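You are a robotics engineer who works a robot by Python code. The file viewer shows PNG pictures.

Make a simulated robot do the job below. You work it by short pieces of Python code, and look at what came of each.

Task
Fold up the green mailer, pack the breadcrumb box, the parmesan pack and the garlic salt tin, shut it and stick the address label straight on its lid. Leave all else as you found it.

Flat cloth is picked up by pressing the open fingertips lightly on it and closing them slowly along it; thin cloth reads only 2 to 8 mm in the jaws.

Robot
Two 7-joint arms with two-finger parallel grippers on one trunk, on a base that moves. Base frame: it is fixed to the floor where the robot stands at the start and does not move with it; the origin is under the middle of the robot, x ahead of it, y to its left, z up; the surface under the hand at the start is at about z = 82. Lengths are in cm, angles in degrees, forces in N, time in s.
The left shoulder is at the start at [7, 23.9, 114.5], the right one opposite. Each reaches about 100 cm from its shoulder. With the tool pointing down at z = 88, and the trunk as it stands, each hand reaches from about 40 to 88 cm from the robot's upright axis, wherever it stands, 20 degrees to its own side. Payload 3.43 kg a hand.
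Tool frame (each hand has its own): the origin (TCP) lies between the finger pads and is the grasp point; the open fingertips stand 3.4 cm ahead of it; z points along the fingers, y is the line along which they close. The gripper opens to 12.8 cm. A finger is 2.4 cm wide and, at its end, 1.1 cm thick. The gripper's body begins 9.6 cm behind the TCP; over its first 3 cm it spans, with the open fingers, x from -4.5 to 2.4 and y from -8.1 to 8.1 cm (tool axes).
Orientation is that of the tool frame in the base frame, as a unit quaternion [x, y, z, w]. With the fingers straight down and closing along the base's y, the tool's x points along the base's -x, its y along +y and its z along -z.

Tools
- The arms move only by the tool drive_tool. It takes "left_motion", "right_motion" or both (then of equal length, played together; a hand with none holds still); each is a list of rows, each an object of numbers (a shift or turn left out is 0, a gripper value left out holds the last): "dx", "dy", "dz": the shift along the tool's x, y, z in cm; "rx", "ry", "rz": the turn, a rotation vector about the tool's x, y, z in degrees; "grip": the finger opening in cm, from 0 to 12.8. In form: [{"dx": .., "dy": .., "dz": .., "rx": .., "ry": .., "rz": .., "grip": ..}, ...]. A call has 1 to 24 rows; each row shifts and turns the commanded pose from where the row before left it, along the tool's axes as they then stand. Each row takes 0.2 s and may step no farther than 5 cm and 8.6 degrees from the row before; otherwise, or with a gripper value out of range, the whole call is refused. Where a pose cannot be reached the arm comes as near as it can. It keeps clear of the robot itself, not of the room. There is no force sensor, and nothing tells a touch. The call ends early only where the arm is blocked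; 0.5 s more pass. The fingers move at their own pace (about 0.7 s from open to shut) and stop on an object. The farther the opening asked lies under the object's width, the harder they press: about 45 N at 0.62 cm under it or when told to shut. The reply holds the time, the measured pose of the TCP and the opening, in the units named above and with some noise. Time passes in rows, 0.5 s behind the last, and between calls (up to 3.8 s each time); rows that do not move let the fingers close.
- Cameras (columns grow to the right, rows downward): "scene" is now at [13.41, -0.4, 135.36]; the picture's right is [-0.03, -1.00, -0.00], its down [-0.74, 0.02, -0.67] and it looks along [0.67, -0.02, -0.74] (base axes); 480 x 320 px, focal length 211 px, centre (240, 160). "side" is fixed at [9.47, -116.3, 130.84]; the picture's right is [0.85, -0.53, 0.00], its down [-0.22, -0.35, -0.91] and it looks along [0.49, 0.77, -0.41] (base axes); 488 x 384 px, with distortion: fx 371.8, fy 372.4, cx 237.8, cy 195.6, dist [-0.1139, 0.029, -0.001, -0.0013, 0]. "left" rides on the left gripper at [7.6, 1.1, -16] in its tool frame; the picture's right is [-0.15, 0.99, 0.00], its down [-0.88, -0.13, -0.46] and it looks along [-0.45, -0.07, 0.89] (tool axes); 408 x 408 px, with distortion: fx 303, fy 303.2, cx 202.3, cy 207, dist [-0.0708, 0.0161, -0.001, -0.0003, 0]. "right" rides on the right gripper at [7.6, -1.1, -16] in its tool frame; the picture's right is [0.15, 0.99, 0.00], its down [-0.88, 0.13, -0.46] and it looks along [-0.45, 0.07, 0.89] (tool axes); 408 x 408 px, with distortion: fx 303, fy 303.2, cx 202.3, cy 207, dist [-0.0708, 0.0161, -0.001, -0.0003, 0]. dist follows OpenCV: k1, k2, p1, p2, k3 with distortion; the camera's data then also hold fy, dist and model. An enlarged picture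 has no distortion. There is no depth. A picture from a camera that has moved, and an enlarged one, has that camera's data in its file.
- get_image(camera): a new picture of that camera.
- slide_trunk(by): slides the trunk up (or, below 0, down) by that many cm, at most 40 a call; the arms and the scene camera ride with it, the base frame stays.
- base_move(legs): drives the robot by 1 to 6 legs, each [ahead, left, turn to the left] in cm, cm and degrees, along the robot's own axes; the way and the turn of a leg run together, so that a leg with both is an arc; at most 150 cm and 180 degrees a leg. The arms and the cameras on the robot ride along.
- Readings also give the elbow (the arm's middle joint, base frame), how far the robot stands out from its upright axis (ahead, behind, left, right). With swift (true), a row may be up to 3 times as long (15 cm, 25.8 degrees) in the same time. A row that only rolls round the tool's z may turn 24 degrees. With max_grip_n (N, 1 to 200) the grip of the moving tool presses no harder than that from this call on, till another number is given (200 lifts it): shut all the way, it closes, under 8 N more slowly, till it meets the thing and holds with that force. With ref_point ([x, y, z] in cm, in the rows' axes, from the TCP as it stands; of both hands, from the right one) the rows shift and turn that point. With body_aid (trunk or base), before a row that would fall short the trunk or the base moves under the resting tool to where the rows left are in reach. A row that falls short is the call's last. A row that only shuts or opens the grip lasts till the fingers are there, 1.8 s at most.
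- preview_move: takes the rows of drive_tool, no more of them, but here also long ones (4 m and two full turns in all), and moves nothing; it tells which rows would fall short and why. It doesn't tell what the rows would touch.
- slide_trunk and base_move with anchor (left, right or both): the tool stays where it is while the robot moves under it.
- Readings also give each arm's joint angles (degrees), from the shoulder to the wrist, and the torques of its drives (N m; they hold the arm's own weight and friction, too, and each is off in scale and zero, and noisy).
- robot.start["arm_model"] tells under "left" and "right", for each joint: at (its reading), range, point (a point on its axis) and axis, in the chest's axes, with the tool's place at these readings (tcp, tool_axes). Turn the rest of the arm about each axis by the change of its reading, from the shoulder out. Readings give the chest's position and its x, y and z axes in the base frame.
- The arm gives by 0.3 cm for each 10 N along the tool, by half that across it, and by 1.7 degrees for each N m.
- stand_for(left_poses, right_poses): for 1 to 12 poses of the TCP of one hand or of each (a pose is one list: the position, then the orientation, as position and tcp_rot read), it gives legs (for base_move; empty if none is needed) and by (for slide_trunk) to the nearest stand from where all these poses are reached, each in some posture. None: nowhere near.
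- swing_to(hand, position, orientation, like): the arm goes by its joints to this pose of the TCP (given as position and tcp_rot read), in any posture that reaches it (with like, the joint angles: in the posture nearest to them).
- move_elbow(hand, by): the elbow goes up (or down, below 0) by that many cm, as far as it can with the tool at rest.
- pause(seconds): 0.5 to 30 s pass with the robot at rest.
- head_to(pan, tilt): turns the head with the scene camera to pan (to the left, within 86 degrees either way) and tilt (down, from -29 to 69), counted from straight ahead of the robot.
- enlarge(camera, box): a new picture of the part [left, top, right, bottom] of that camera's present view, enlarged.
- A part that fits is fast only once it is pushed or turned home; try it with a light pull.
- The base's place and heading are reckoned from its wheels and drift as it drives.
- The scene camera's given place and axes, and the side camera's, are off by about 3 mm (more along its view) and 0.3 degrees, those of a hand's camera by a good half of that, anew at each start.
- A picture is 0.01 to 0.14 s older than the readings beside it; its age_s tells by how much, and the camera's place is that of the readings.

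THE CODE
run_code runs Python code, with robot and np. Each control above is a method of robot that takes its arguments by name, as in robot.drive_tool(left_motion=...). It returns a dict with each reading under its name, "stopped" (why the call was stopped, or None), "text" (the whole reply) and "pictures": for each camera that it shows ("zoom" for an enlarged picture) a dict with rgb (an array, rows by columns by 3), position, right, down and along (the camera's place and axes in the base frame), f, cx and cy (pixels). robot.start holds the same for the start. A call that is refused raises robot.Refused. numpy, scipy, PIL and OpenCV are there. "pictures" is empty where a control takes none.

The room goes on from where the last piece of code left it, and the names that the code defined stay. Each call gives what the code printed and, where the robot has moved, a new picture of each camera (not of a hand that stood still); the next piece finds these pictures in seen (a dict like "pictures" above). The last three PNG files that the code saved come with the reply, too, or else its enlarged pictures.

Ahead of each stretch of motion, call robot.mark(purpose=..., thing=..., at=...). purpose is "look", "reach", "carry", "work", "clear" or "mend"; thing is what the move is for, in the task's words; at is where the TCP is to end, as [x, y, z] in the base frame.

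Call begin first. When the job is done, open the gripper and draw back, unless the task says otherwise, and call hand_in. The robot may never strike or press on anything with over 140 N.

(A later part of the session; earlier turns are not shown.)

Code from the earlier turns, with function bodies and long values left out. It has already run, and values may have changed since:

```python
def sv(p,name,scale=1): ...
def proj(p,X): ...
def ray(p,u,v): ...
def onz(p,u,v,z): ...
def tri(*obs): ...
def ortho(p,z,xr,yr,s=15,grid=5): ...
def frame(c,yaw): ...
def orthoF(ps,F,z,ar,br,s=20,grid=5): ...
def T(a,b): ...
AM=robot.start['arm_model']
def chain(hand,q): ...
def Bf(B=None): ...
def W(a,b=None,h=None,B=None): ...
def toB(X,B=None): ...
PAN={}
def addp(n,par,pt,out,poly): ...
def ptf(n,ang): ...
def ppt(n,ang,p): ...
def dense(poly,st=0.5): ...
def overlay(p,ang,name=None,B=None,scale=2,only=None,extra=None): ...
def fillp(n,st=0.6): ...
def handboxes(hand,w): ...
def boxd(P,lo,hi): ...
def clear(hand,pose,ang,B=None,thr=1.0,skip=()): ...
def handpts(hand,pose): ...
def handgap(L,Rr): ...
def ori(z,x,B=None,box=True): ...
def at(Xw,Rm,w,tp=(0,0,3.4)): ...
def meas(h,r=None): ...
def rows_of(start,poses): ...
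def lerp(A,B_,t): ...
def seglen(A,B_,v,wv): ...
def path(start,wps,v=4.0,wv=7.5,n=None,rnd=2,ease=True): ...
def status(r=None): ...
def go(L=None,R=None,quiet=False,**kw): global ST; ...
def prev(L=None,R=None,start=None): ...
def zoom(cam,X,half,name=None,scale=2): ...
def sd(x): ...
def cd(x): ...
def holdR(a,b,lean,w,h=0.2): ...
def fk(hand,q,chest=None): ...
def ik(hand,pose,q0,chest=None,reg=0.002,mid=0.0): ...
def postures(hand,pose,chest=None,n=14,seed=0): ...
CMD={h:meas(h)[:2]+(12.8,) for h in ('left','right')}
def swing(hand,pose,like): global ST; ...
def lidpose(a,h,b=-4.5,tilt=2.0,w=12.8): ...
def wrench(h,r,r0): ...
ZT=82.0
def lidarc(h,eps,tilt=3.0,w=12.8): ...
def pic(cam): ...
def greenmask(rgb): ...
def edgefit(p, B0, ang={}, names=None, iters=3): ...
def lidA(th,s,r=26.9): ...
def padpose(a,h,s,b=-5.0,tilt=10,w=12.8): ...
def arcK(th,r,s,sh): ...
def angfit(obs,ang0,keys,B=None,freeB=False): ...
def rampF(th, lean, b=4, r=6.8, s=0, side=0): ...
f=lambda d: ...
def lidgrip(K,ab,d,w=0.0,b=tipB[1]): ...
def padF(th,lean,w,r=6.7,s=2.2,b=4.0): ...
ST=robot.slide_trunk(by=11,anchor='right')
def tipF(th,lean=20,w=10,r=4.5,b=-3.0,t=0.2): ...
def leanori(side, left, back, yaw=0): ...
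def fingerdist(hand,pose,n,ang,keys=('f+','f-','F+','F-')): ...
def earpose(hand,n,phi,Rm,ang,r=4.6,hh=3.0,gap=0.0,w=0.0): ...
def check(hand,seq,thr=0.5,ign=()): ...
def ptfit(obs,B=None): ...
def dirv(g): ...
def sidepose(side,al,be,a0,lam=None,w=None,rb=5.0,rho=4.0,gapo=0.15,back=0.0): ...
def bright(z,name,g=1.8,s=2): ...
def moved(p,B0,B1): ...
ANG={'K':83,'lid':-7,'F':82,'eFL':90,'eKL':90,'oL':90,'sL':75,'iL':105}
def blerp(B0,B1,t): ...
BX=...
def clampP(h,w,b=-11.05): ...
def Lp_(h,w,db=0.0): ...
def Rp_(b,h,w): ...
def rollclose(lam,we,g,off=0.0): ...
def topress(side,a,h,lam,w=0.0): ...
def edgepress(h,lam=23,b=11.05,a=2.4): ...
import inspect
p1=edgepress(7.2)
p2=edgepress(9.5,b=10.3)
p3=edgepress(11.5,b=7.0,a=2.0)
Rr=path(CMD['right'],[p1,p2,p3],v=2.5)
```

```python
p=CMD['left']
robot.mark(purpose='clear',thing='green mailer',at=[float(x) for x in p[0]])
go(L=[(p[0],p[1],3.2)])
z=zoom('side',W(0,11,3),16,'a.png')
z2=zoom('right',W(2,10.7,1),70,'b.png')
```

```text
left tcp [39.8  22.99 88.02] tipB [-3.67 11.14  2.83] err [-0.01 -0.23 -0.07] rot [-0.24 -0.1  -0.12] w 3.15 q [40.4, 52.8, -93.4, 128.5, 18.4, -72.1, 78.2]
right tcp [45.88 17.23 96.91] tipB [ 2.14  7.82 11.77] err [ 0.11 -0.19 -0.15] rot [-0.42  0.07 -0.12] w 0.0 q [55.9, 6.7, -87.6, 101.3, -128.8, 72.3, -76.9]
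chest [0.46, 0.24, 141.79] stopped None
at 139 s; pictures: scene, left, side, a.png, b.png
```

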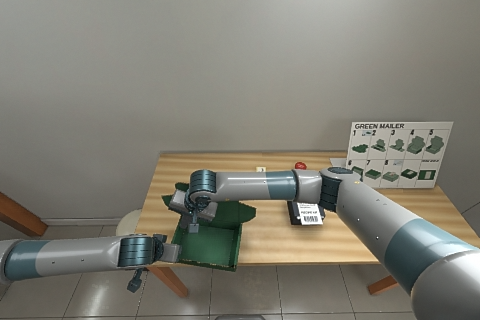

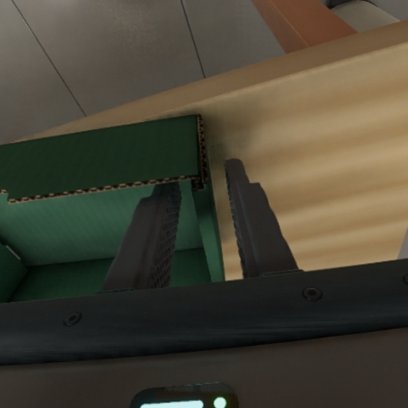

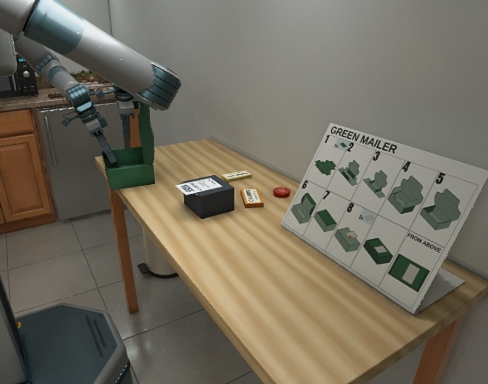

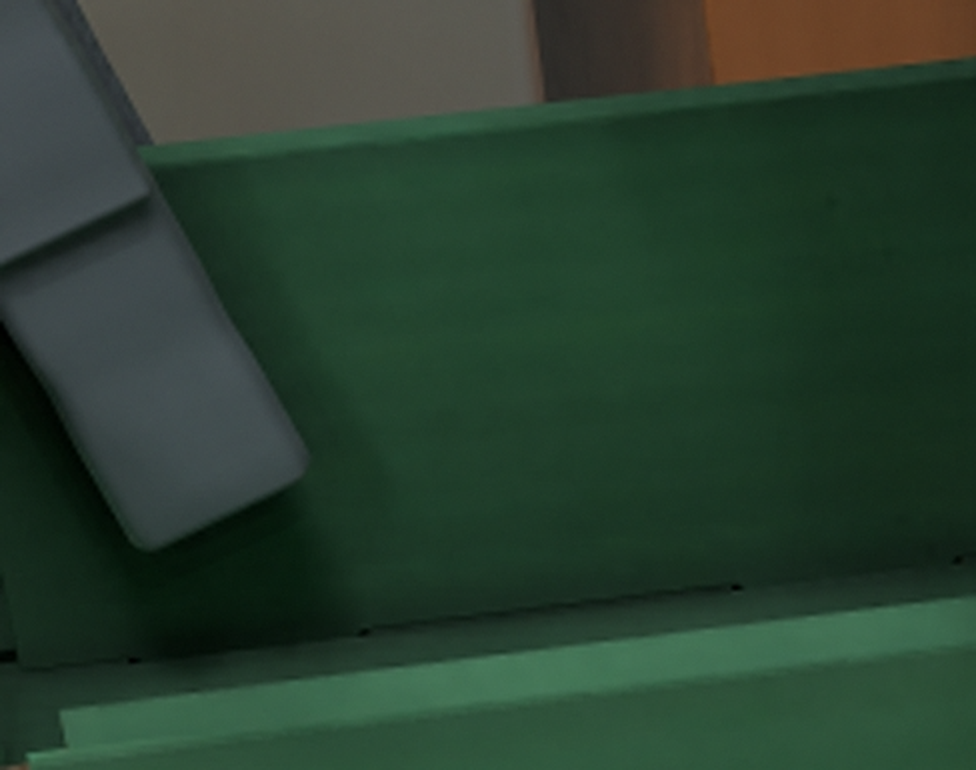

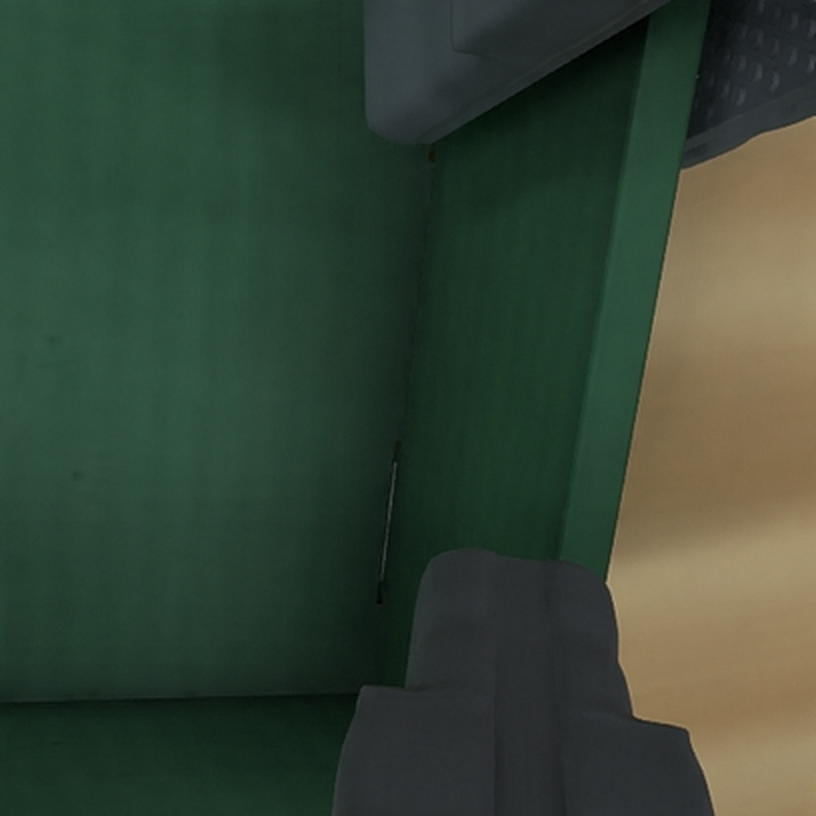

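```python
z1=zoom('left',W(0,-10.7,1),34,'a.png')
z2=zoom('scene',W(0,-10.7,2),22,'b.png')
z3=zoom('side',W(0,-10.7,5),32,'c.png')
bright(z1,'a.png',0.6); bright(z2,'b.png',0.6)
print({k:(v['poly'] if 'poly' in v else None) for k,v in PAN.items() if k in('lid','tuck','wL','wR','F','iR','K')})
print({k:{kk:vv for kk,vv in v.items() if kk!='poly'} for k,v in PAN.items() if k in('lid','tuck','wL','wR','K')})
```

```text
{'F': array([[ -7.45, -11.3 ,   0.1 ],
       [-14.25, -11.3 ,   0.1 ],
       [-14.25,  11.3 ,   0.1 ],
       [ -7.45,  11.3 ,   0.1 ]]), 'K': array([[  7.45, -11.3 ,   0.1 ],
       [ 14.3 , -11.3 ,   0.1 ],
       [ 14.3 ,  11.3 ,   0.1 ],
       [  7.45,  11.3 ,   0.1 ]]), 'lid': array([[ 14.3 , -10.5 ,   0.1 ],
       [ 28.85, -10.5 ,   0.1 ],
       [ 28.85,  10.5 ,   0.1 ],
       [ 14.3 ,  10.5 ,   0.1 ]]), 'tuck': array([[ 28.85, -10.  ,   0.1 ],
       [ 32.8 , -10.  ,   0.1 ],
       [ 34.4 ,  -9.3 ,   0.1 ],
       [ 35.05,  -7.8 ,   0.1 ],
       [ 35.05,   7.8 ,   0.1 ],
       [ 34.4 ,   9.3 ,   0.1 ],
       [ 32.8 ,  10.  ,   0.1 ],
       [ 28.85,  10.  ,   0.1 ]]), 'wL': array([[14.55, 10.5 ,  0.1 ],
       [15.  , 12.2 ,  0.1 ],
       [16.8 , 14.1 ,  0.1 ],
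       [20.7 , 16.4 ,  0.1 ],
       [26.1 , 16.4 ,  0.1 ],
       [28.15, 10.5 ,  0.1 ]]), 'iR': array([[ -7.15, -19.15,   0.1 ],
       [ -6.85, -25.75,   0.1 ],
       [  6.85, -25.75,   0.1 ],
       [  7.15, -19.15,   0.1 ]]), 'wR': array([[ 14.55, -10.5 ,   0.1 ],
       [ 15.  , -12.2 ,   0.1 ],
       [ 16.8 , -14.1 ,   0.1 ],
       [ 20.7 , -16.4 ,   0.1 ],
       [ 26.1 , -16.4 ,   0.1 ],
       [ 28.15, -10.5 ,   0.1 ]])}
{'K': {'par': 'base', 'pt': array([7.45, 0.  , 0.1 ]), 'ax': array([ 0., -1.,  0.])}, 'lid': {'par': 'K', 'pt': array([14.3,  0. ,  0.1]), 'ax': array([ 0., -1.,  0.])}, 'tuck': {'par': 'lid', 'pt': array([28.85,  0.  ,  0.1 ]), 'ax': array([ 0., -1.,  0.])}, 'wL': {'par': 'lid', 'pt': array([ 0. , 10.5,  0.1]), 'ax': array([1., 0., 0.])}, 'wR': {'par': 'lid', 'pt': array([  0. , -10.5,   0.1]), 'ax': array([-1.,  0.,  0.])}}
at 139 s; pictures: c.png, a.png, b.png
```

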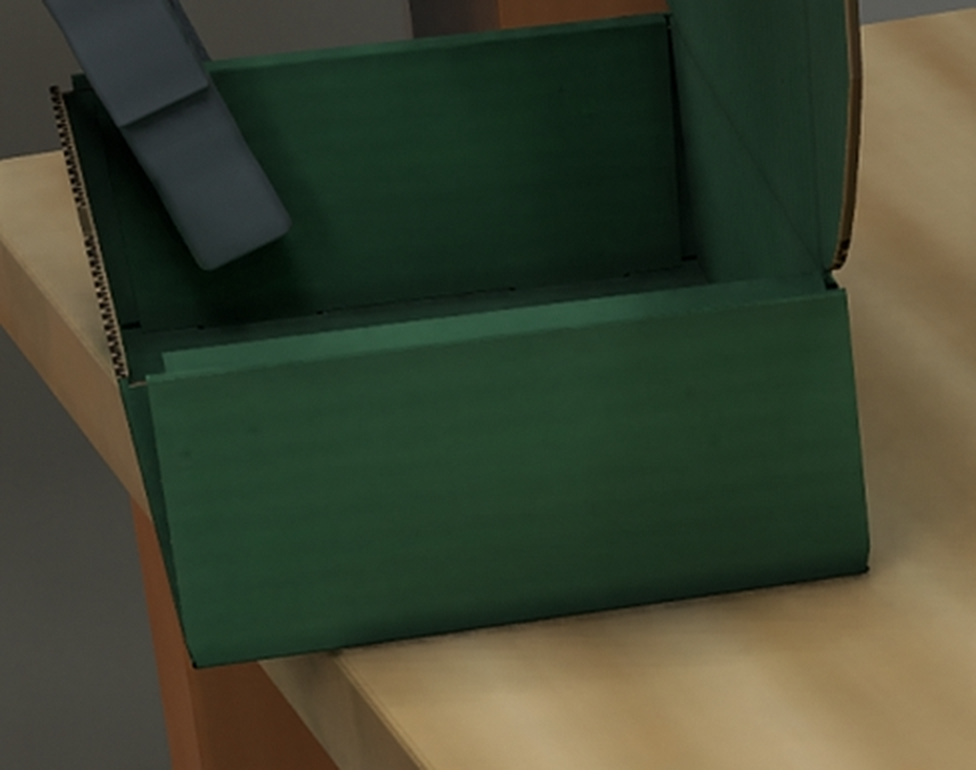

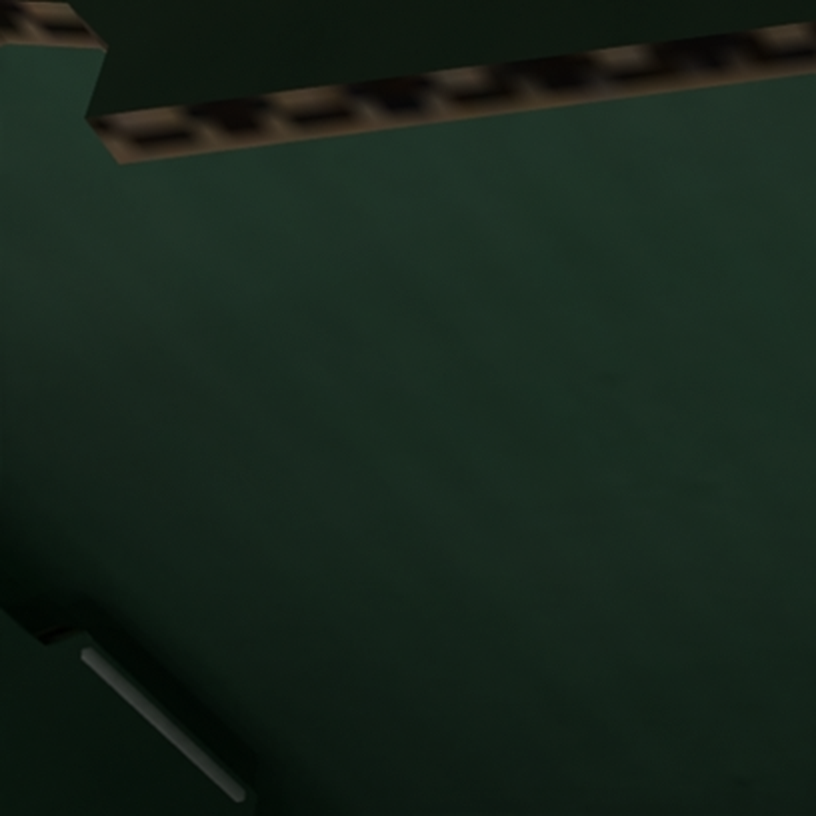

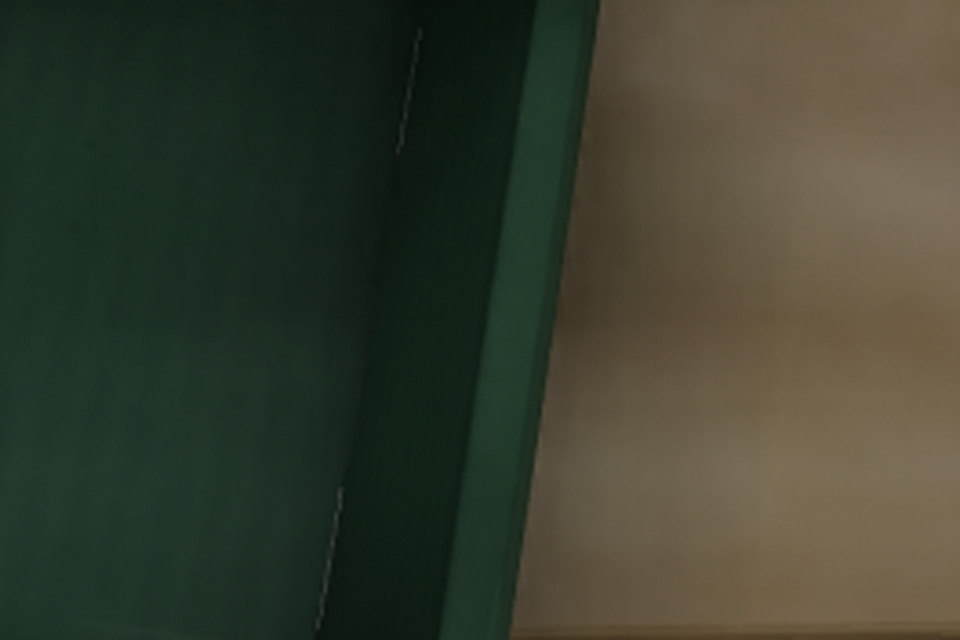

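```python
ANG.update(sL=93,iL=87)
ps=zoom('side',W(0,0,4),40); pc=zoom('scene',W(0,-4,4),40)
overlay(ps,ANG,'a.png',only=['F','oR','sR','oL','sL','base']); overlay(pc,ANG,'b.png',only=['F','oR','sR','iR','oL','sL'])
def rpress(h,lam=15,b=-10.85,a=0.0):
    Rm=ori([0,-sd(lam),-cd(lam)],[-1,0,0]); return at(W(a,b,h),Rm,0.0,(0,0.55,3.4))
Rr=path(CMD['right'],[rpress(11.5,b=-10.0),rpress(8.2)],v=4)
print(len(Rr)); 
for p in Rr: print(handgap(CMD['left'],p), clear('right',p,ANG,thr=1.0))
r=prev(R=Rr+[rpress(5.5)])
print({k:v for k,v in ST.items() if k not in('pictures','text')})
```

```text
7
(4.433347006278375, 'F+') []
(4.187830401120244, 'F+') []
(5.341402548018115, 'F+') []
(5.028534628305908, 'body') []
(5.209777169949504, 'body') []
(6.168968234663931, 'body') []
(6.153787290084643, 'body') [('sR', 'f+', 0.96), ('iR', 'f+', 0.96)]
every row is in reach
{'stopped': None, 'time_s': 138.7, 'left_position': [39.8, 22.99, 88.02], 'left_tcp_rot': [0.085, 0.981, -0.017, 0.174], 'left_grip_width': 3.15, 'left_joint angles': [40.4, 52.8, -93.4, 128.5, 18.4, -72.1, 78.2], 'left_joint torques': [16.3, 12.99, 8.65, 7.71, -0.76, -0.32, 0.48], 'left_elbow': [25.13, 55.87, 120.3], 'right_position': [45.88, 17.23, 96.91], 'right_tcp_rot': [0.085, 0.977, 0.195, 0.017], 'right_grip_width': 0.0, 'right_joint angles': [55.9, 6.7, -87.6, 101.3, -128.8, 72.3, -76.9], 'right_joint torques': [20.75, -3.49, 7.6, 4.53, -0.23, -0.34, -0.06], 'right_elbow': [42.52, -25.55, 117.82], "left joints allow a turn about the tool's z of": [290.0, -190.0], 'trunk travel left (down, up)': [-90.0, 4.0], 'robot x, y, heading': [0.22, 0.11, 0.1], 'stands out': [52.1, 29.9, 63.4, 31.7], 'chest position': [0.46, 0.24, 141.79], 'chest axes': [[1.0, 0.0, -0.0033], [0.0, 1.0, -0.0015], [0.0033, 0.0015, 1.0]], 'head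 pan, tilt': [-1.5, 47.8]}
at 139 s; pictures: scene, side, a.png, b.png
```

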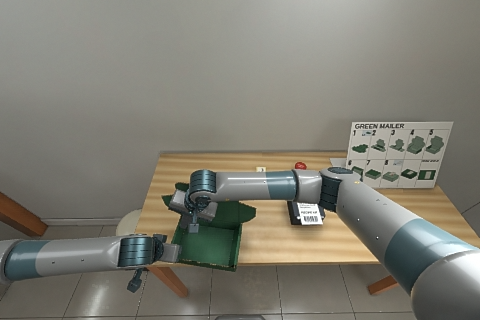

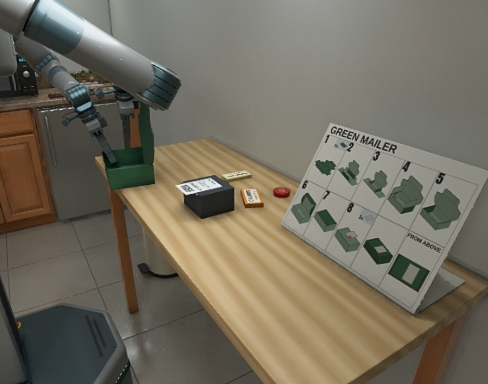

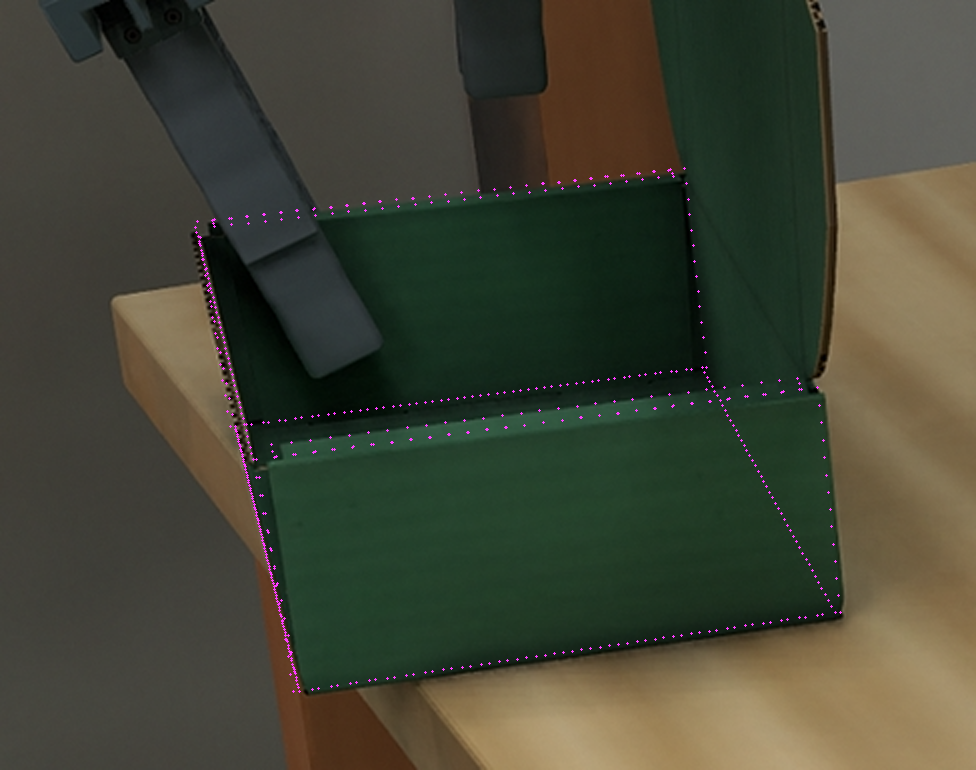

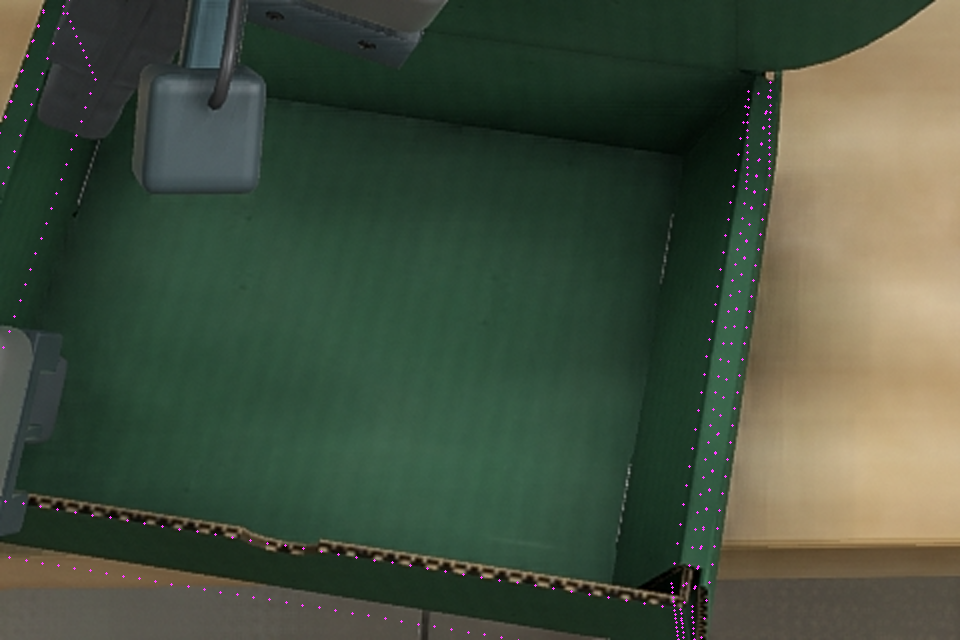

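```python
robot.mark(purpose='reach',thing='green mailer',at=[float(x) for x in Rr[-1][0]])
go(R=Rr)
z=zoom('right',W(0,-10.9,6),80); overlay(z,ANG,'a.png',only=['sR'])
z=zoom('scene',W(0,-10.9,6),22); overlay(z,ANG,'b.png',only=['sR'])
```

```text
left tcp [39.77 22.96 88.01] tipB [-3.69 11.1   2.82] err [-0.04 -0.26 -0.08] rot [-0.24 -0.1  -0.12] w 3.15 q [40.4, 52.8, -93.4, 128.6, 18.4, -72.1, 78.2]
right tcp [40.86  0.85 93.7 ] tipB [ -0.02 -11.38   8.42] err [-0.01  0.02  0.07] rot [-0.22  0.21 -0.16] w 0.0 q [63.1, 7.6, -100.9, 103.9, -114.3, 97.7, -69.3]
chest [0.46, 0.21, 141.77] stopped None
at 141 s; pictures: scene, right, side, a.png, b.png
```

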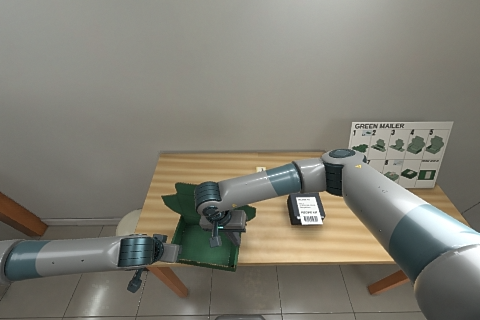

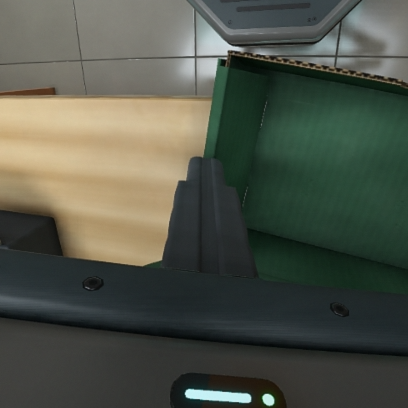

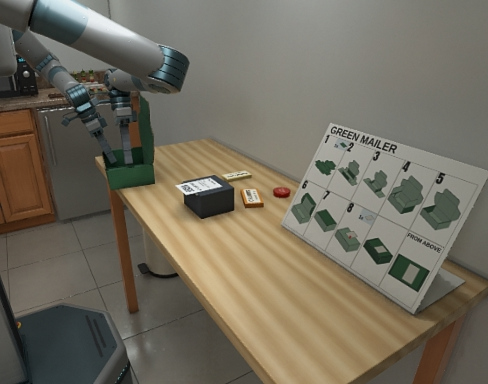

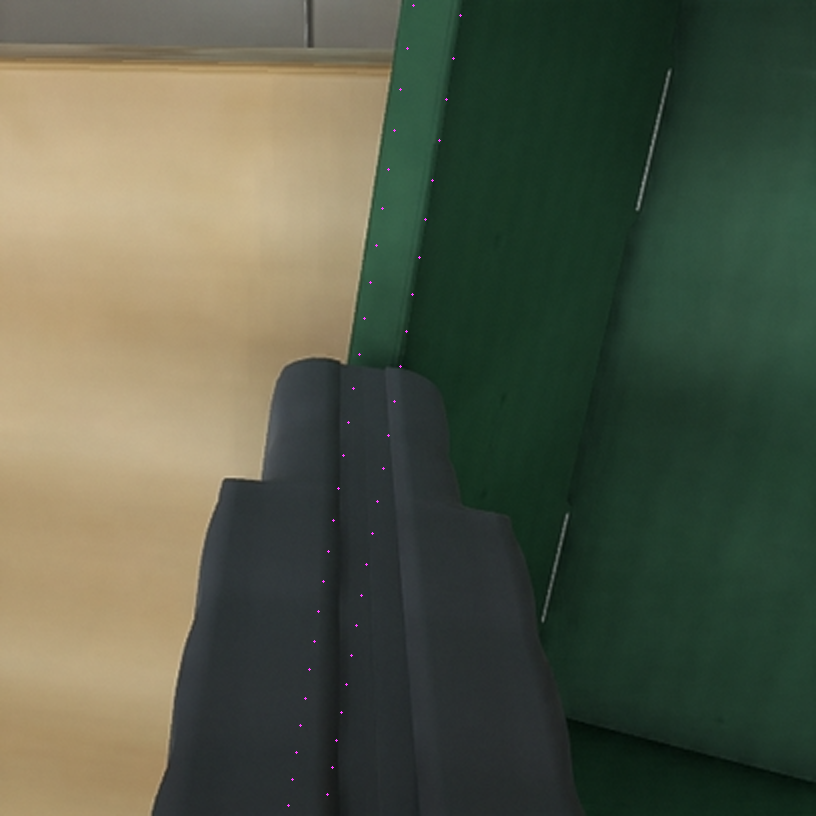

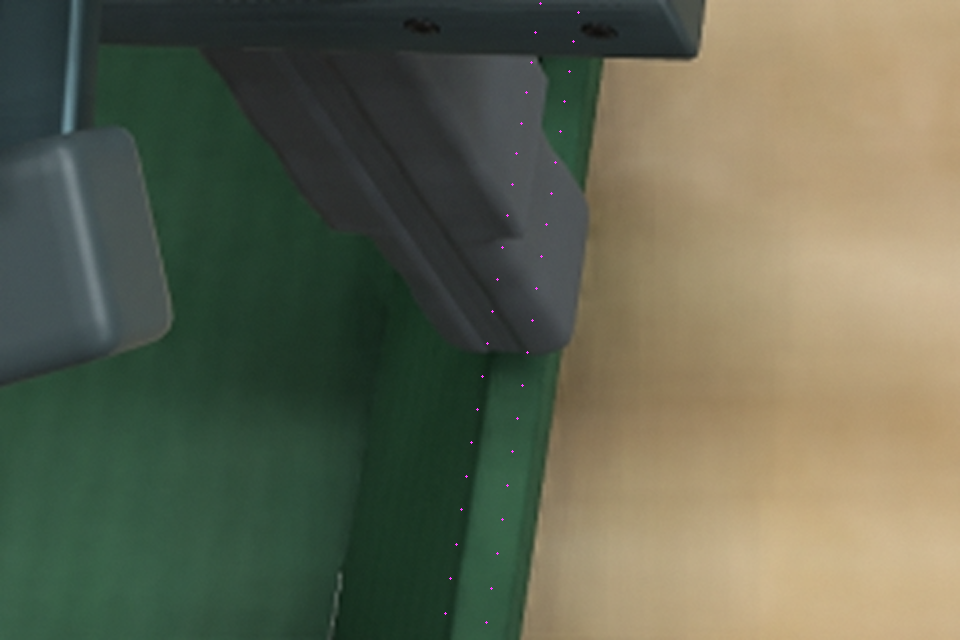

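```python
Rr=[rpress(h,b=-11.1) for h in (7.5,6.9,6.3,5.8,5.5)]
robot.mark(purpose='work',thing='green mailer',at=[float(x) for x in Rr[-1][0]])
go(R=Rr)
z=zoom('right',W(0,-10.9,3),100,'a.png')
z1=zoom('left',W(0,-10.7,1),34,'b.png')
z3=zoom('side',W(0,-10.7,5),26,'c.png')
```

```text
left tcp [39.72 22.93 88.05] tipB [-3.73 11.06  2.86] err [-0.09 -0.29 -0.04] rot [-0.23 -0.21 -0.23] w 3.15 q [40.4, 52.7, -93.4, 128.2, 18.5, -71.8, 78.1]
right tcp [40.99  0.7  92.51] tipB [  0.14 -11.53   7.24] err [0.16 0.12 1.58] rot [-0.68  0.15 -0.02] w 0.0 q [62.4, 7.3, -101.7, 102.0, -115.1, 96.8, -70.6]
chest [0.03, 0.05, 141.9] stopped None
at 142 s; pictures: scene, right, side, a.png, b.png, c.png
```

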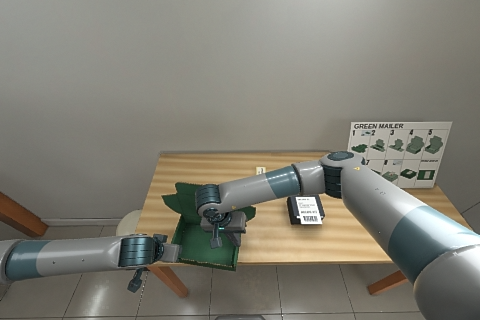

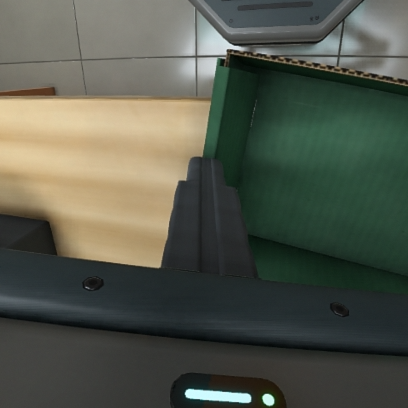

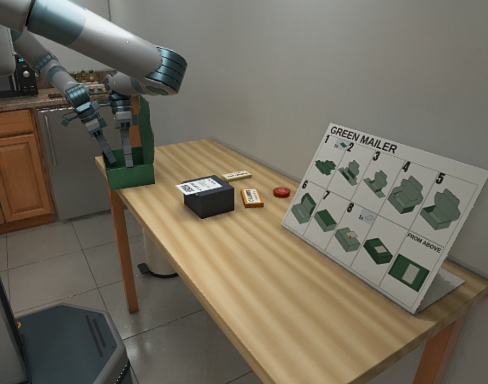

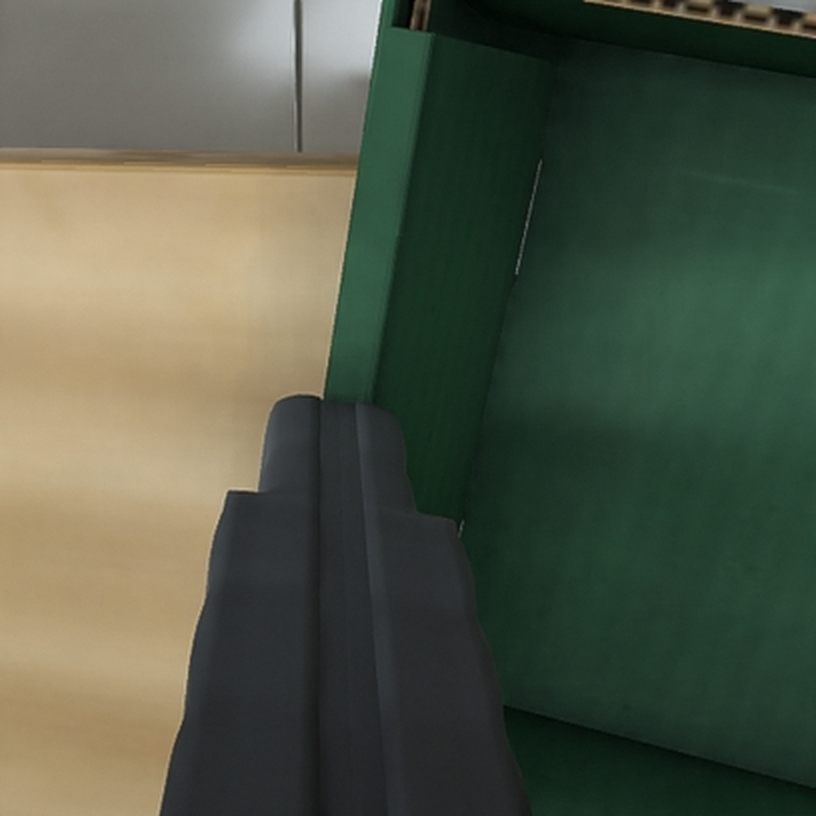

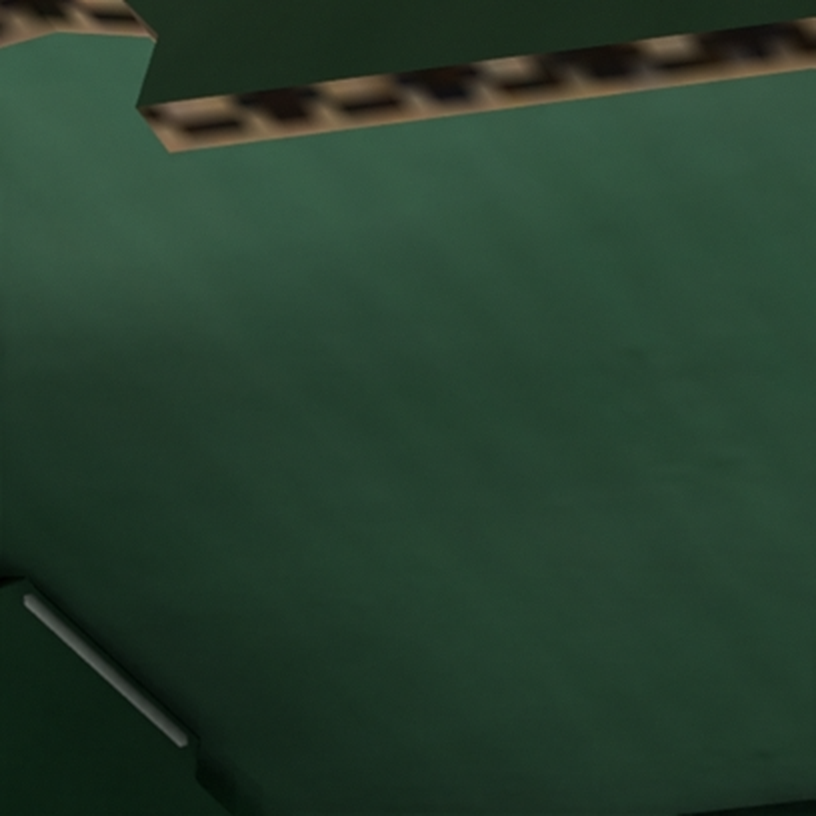

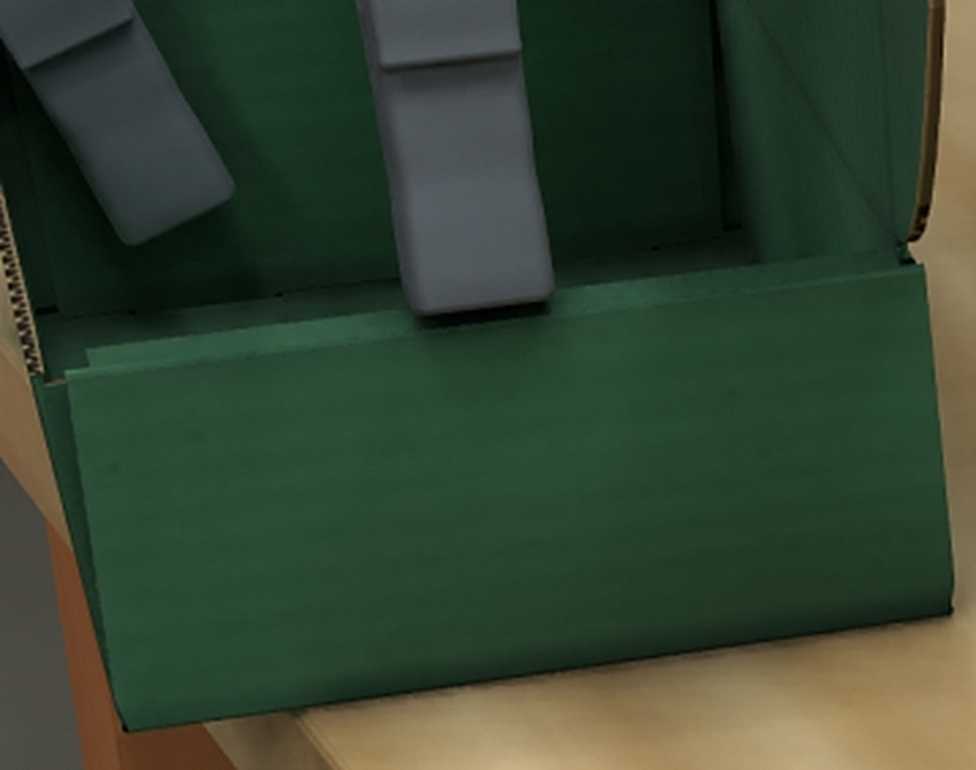

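```python
p=robot.get_image(camera='left')['pictures']['left']
z1=robot.enlarge(camera='left',box=[0,228,40,268])['pictures']['zoom']; bright(z1,'a.png',2.5)
z2=zoom('right',W(-3.6,-10.7,0.3),30); bright(z2,'b.png',2.0)
z3=zoom('side',W(-3,11,0.3),10); bright(z3,'c.png',2.5)
```

```text
at 142 s; pictures: a.png, b.png, c.png
```

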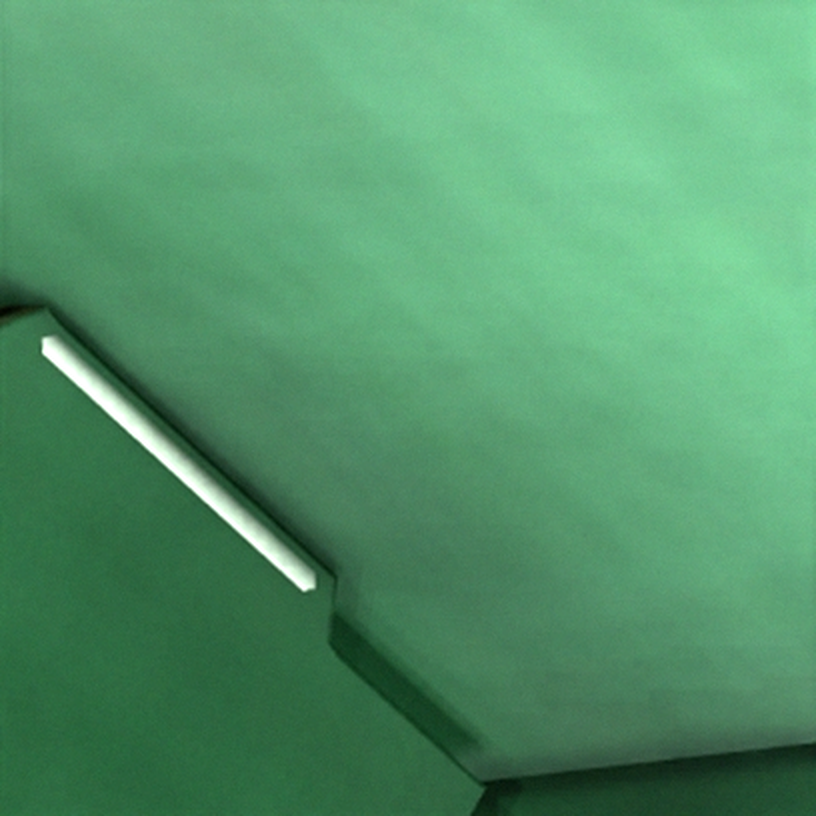

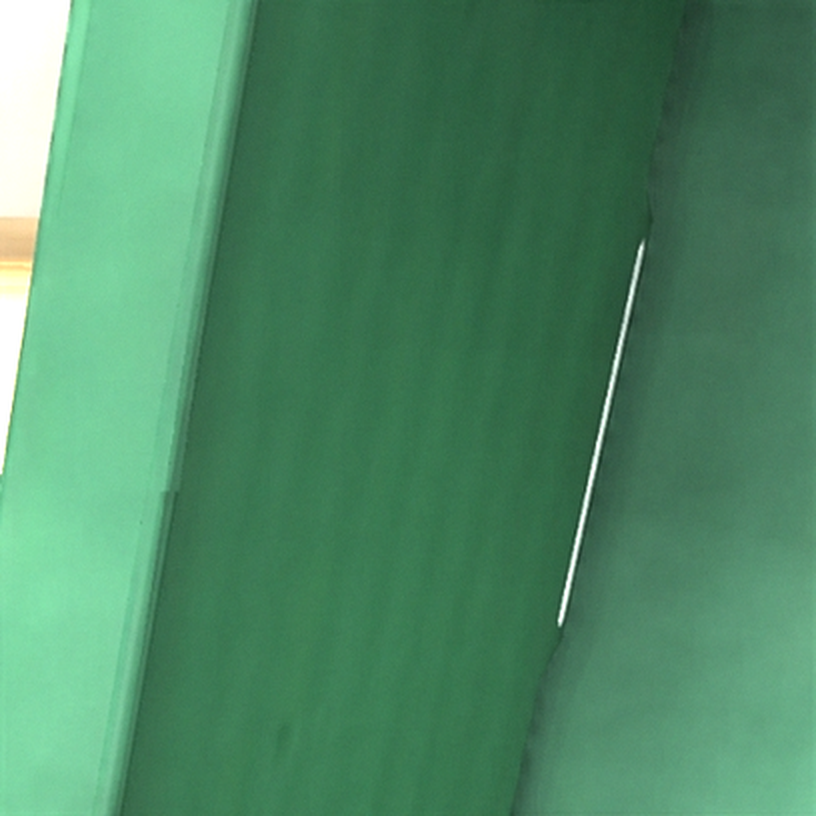

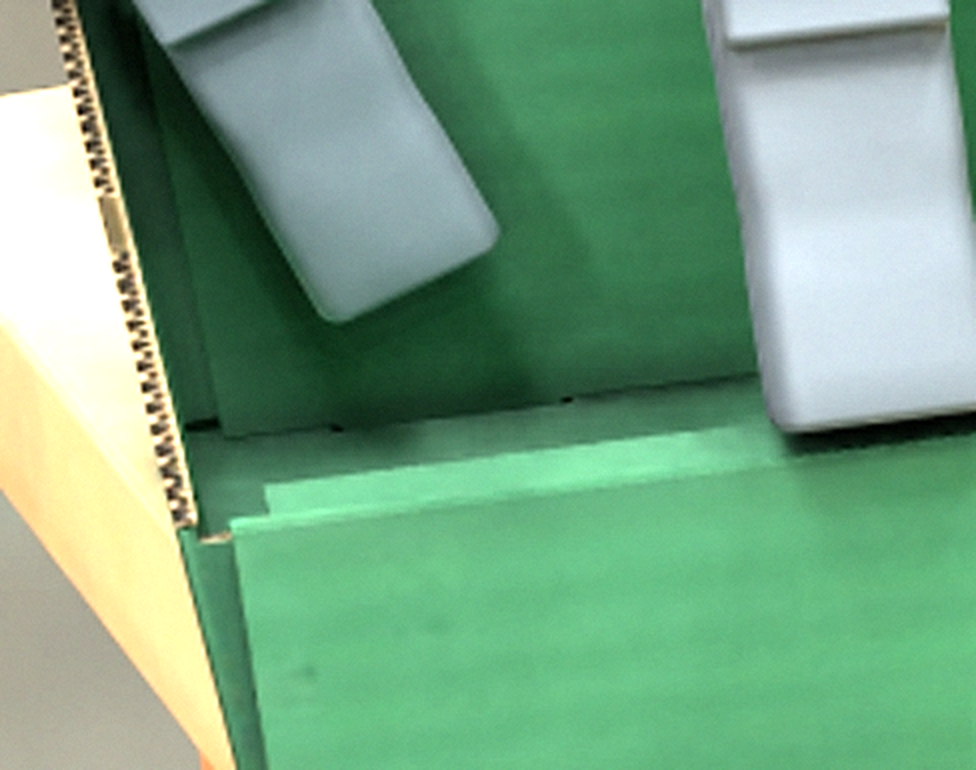

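```python
def onh(p,uv,h): return toB(onz(p,np.array(uv,float)/2,ZT+h))
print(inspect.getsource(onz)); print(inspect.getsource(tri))
def onh(p,uv,h):
    try: return toB(onz(p,uv[0]/2,uv[1]/2,ZT+h))
    except TypeError: return toB(onz(p,np.array(uv,float)/2,ZT+h))
for nm,uv in [('cap0',(50,345)),('cap1',(312,583)),('tab end0',(48,308)),('tab end1',(337,577)),('shoulder',(332,645)),('wall end',(485,782)),('floor/back',(816,745))]:
    print('L',nm,[onh(z1,uv,h) for h in (0.3,0.6)])
for nm,uv in [('cap0',(641,242)),('cap1',(561,625)),('tabend',(652,222))]:
    print('R',nm,[onh(z2,uv,h) for h in (0.3,0.6)])
for nm,uv in [('strip inner',(232,150)),('strip outer',(50,150))]:
    print('R',nm,[onh(z2,uv,h) for h in (7.15,)])
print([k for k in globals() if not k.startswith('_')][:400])
```

```text
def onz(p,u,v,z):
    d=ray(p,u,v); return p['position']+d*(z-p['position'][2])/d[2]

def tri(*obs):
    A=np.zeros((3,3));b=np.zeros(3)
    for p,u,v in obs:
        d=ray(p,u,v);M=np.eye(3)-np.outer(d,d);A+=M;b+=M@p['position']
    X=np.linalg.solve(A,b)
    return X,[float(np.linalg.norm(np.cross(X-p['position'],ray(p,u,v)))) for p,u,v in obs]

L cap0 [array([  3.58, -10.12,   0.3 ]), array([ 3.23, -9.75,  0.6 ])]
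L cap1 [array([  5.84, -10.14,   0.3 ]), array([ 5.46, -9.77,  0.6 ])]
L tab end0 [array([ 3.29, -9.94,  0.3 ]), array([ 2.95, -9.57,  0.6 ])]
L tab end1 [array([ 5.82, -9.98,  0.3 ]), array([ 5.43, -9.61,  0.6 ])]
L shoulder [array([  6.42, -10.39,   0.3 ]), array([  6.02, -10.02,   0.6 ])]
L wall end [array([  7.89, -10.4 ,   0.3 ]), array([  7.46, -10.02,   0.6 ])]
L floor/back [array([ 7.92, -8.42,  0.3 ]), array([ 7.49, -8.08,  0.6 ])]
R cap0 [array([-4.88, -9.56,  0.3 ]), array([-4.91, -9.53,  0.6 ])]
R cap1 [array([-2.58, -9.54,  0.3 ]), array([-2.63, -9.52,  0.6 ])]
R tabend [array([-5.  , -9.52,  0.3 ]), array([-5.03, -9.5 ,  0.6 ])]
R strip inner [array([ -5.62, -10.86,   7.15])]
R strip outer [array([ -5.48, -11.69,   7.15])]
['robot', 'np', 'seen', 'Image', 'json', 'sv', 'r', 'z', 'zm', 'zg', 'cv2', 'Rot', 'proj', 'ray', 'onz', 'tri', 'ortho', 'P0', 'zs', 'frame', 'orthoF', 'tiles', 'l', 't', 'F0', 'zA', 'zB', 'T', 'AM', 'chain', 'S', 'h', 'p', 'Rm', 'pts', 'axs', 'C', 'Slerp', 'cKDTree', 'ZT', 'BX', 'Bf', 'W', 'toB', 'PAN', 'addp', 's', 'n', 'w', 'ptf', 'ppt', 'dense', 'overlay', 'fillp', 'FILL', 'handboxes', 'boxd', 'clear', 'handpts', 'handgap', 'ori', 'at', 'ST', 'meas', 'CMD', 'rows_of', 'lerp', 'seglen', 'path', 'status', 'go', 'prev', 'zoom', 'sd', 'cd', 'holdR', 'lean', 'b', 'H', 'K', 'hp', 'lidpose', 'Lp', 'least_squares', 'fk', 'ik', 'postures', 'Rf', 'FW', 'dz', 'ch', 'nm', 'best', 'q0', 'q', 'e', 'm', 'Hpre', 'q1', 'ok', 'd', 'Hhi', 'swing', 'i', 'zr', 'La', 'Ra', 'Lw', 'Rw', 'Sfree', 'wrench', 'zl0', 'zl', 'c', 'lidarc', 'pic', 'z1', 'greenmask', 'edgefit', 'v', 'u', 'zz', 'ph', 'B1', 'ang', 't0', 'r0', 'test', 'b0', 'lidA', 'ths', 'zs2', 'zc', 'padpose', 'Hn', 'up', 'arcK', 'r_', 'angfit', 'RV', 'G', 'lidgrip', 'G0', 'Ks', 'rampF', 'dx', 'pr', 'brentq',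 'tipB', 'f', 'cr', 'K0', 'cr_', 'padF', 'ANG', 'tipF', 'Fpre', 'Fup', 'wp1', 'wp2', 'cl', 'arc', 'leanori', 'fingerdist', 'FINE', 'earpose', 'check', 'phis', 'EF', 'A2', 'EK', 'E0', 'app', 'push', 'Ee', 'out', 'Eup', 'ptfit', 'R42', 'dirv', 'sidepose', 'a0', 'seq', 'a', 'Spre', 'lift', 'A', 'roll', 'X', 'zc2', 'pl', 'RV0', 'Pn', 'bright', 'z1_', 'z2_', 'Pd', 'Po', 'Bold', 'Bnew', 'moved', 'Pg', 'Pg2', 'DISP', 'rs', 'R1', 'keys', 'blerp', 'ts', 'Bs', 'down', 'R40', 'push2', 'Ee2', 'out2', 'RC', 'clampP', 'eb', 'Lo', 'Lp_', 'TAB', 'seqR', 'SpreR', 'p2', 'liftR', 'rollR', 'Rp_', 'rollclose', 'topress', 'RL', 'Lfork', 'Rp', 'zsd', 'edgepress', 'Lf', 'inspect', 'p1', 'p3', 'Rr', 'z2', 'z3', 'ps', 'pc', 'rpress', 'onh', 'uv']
at 142 s; pictures: none, as the robot has not moved
```

```python
for nm,uv in [('Lback',(88,175)),('Rback',(666,248)),('Rfront',(624,500)),('Rstrip in',(716,330)),('Rstrip out',(753,330))]:
    print(nm,onh(pc,uv,0.3 if 'strip' not in nm else 7.2))
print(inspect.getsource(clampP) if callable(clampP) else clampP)
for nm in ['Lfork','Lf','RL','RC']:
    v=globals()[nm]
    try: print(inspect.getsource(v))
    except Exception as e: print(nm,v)
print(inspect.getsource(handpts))
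print(AM['left']['range'],AM['right']['range'])
print(fk('left',ST['left_joint angles'])[2].round(1)); print(fk('right',ST['right_joint angles'])[2].round(1))
print({k:v['poly'].round(2).tolist() for k,v in PAN.items() if k in('oR','sR','iR','base')},{k:v['pt'] for k,v in PAN.items() if k in('oR','sR','iR')})
```

```text
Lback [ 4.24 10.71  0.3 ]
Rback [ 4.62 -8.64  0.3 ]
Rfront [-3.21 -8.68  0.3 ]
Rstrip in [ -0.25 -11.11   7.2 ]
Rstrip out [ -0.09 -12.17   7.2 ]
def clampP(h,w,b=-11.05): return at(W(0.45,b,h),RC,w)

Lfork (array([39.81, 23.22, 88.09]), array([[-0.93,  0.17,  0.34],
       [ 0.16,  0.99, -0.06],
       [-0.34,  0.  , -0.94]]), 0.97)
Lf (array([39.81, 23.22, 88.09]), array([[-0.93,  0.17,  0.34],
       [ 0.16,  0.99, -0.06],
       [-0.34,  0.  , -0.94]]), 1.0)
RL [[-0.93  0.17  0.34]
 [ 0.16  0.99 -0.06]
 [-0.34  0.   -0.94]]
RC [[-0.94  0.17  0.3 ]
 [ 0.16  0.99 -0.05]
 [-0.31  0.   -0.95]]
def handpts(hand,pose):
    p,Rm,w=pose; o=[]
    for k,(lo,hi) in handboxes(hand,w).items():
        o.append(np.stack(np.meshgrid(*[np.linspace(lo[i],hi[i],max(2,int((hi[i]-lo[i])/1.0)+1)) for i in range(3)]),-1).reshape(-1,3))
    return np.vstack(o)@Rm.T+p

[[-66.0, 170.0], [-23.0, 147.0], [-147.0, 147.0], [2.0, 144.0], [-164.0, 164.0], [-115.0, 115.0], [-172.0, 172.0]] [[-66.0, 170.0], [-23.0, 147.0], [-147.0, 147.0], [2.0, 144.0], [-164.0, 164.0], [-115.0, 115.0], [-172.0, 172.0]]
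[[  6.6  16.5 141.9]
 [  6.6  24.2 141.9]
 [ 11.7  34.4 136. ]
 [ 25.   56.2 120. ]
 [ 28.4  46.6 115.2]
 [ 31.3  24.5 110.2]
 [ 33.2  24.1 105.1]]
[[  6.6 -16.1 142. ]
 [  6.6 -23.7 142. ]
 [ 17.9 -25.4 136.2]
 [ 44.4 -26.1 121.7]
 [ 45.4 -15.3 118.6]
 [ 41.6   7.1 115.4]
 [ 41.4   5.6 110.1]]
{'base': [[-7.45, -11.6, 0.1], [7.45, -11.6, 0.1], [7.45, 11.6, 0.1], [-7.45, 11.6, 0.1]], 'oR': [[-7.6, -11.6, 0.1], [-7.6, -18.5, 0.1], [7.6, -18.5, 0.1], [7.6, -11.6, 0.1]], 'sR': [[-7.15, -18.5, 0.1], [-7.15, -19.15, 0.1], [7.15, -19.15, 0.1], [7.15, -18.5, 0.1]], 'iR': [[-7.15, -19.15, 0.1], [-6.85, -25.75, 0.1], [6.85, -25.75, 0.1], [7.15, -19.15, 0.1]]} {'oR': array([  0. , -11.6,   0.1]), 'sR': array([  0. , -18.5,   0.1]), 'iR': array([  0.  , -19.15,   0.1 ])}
at 142 s; pictures: none, as the robot has not moved
```

```python
ANG.update(sR=82,iR=88)
def footpush(b,h=1.8,a=-0.5,lam=42,back=0,w=0.0):
    Rm=leanori(1,lam,back); return at(W(a,b,h),Rm,w,(0,-1.1,3.4))
def rpress2(h,lam,b=-11.1,a=0.0):
    Rm=ori([0,-sd(lam),-cd(lam)],[-1,0,0]); return at(W(a,b,h),Rm,0.0,(0,0.55 if lam>0 else -0.7,3.4))
for lamR in (15,0,-15):
  for lam,back in ((35,0),(42,0),(50,0),(42,15),(50,15)):
    L=footpush(-10.8,lam=lam,back=back); R_=rpress2(7.1,lamR)
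    q,e,m=ik('left',L,ST['left_joint angles'],mid=0.05)
    print(lamR,lam,back,handgap(L,R_),[c for c in clear('left',L,ANG,thr=1.2) if c[0] not in('iR','eFR','eKR','oR')],q.round(0),round(e,2),round(m))
```

```text
15 35 0 (-1.1980978736157093, 'body') [('base', 'f+', 0.38), ('base', 'f-', 0.97)] [ 40.  36. -83. 106.  66. -49.  52.] 0.0 38
15 42 0 (-0.940504727780076, 'body') [('base', 'f+', 0.13), ('base', 'f-', 0.88)] [ 35.  38. -77. 102.  75. -46.  39.] 0.0 42
15 50 0 (0.8942858017982711, 'body') [('base', 'f+', 0.03), ('base', 'f-', 0.81)] [ 26.  37. -66.  98.  85. -48.  23.] 0.0 46
15 42 15 (-1.177623782703054, 'body') [('base', 'f+', 0.03), ('base', 'f-', 0.76)] [ 41.  41. -94. 109.  50. -29.  67.] 0.0 35
15 50 15 (0.8902159618360662, 'body') [('base', 'f+', 0.03), ('base', 'f-', 0.67)] [ 33.  42. -83. 104.  75. -26.  38.] 0.0 40
0 35 0 (-0.041783302118397536, 'body') [('base', 'f+', 0.38), ('base', 'f-', 0.97)] [ 40.  36. -83. 106.  66. -49.  52.] 0.0 38
0 42 0 (1.1945724951881669, 'body') [('base', 'f+', 0.13), ('base', 'f-', 0.88)] [ 35.  38. -77. 102.  75. -46.  39.] 0.0 42
0 50 0 (2.5350670758439184, 'f+') [('base', 'f+', 0.03), ('base', 'f-', 0.81)] [ 26.  37. -66.  98.  85. -48.  23.] 0.0 46
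0 42 15 (1.1958578052480187, 'body') [('base', 'f+', 0.03), ('base', 'f-', 0.76)] [ 41.  41. -94. 109.  50. -29.  67.] 0.0 35
0 50 15 (2.526641020105404, 'f+') [('base', 'f+', 0.03), ('base', 'f-', 0.67)] [ 33.  42. -83. 104.  75. -26.  38.] 0.0 40
-15 35 0 (1.594017890948561, 'f+') [('base', 'f+', 0.38), ('base', 'f-', 0.97)] [ 40.  36. -83. 106.  66. -49.  52.] 0.0 38
-15 42 0 (2.202936870620498, 'f+') [('base', 'f+', 0.13), ('base', 'f-', 0.88)] [ 35.  38. -77. 102.  75. -46.  39.] 0.0 42
-15 50 0 (2.8985041978770063, 'f+') [('base', 'f+', 0.03), ('base', 'f-', 0.81)] [ 26.  37. -66.  98.  85. -48.  23.] 0.0 46
-15 42 15 (2.190831931857264, 'f+') [('base', 'f+', 0.03), ('base', 'f-', 0.76)] [ 41.  41. -94. 109.  50. -29.  67.] 0.0 35
-15 50 15 (2.898427308160861, 'f+') [('base', 'f+', 0.03), ('base', 'f-', 0.67)] [ 33.  42. -83. 104.  75. -26.  38.] 0.0 40
at 142 s; pictures: none, as the robot has not moved
```

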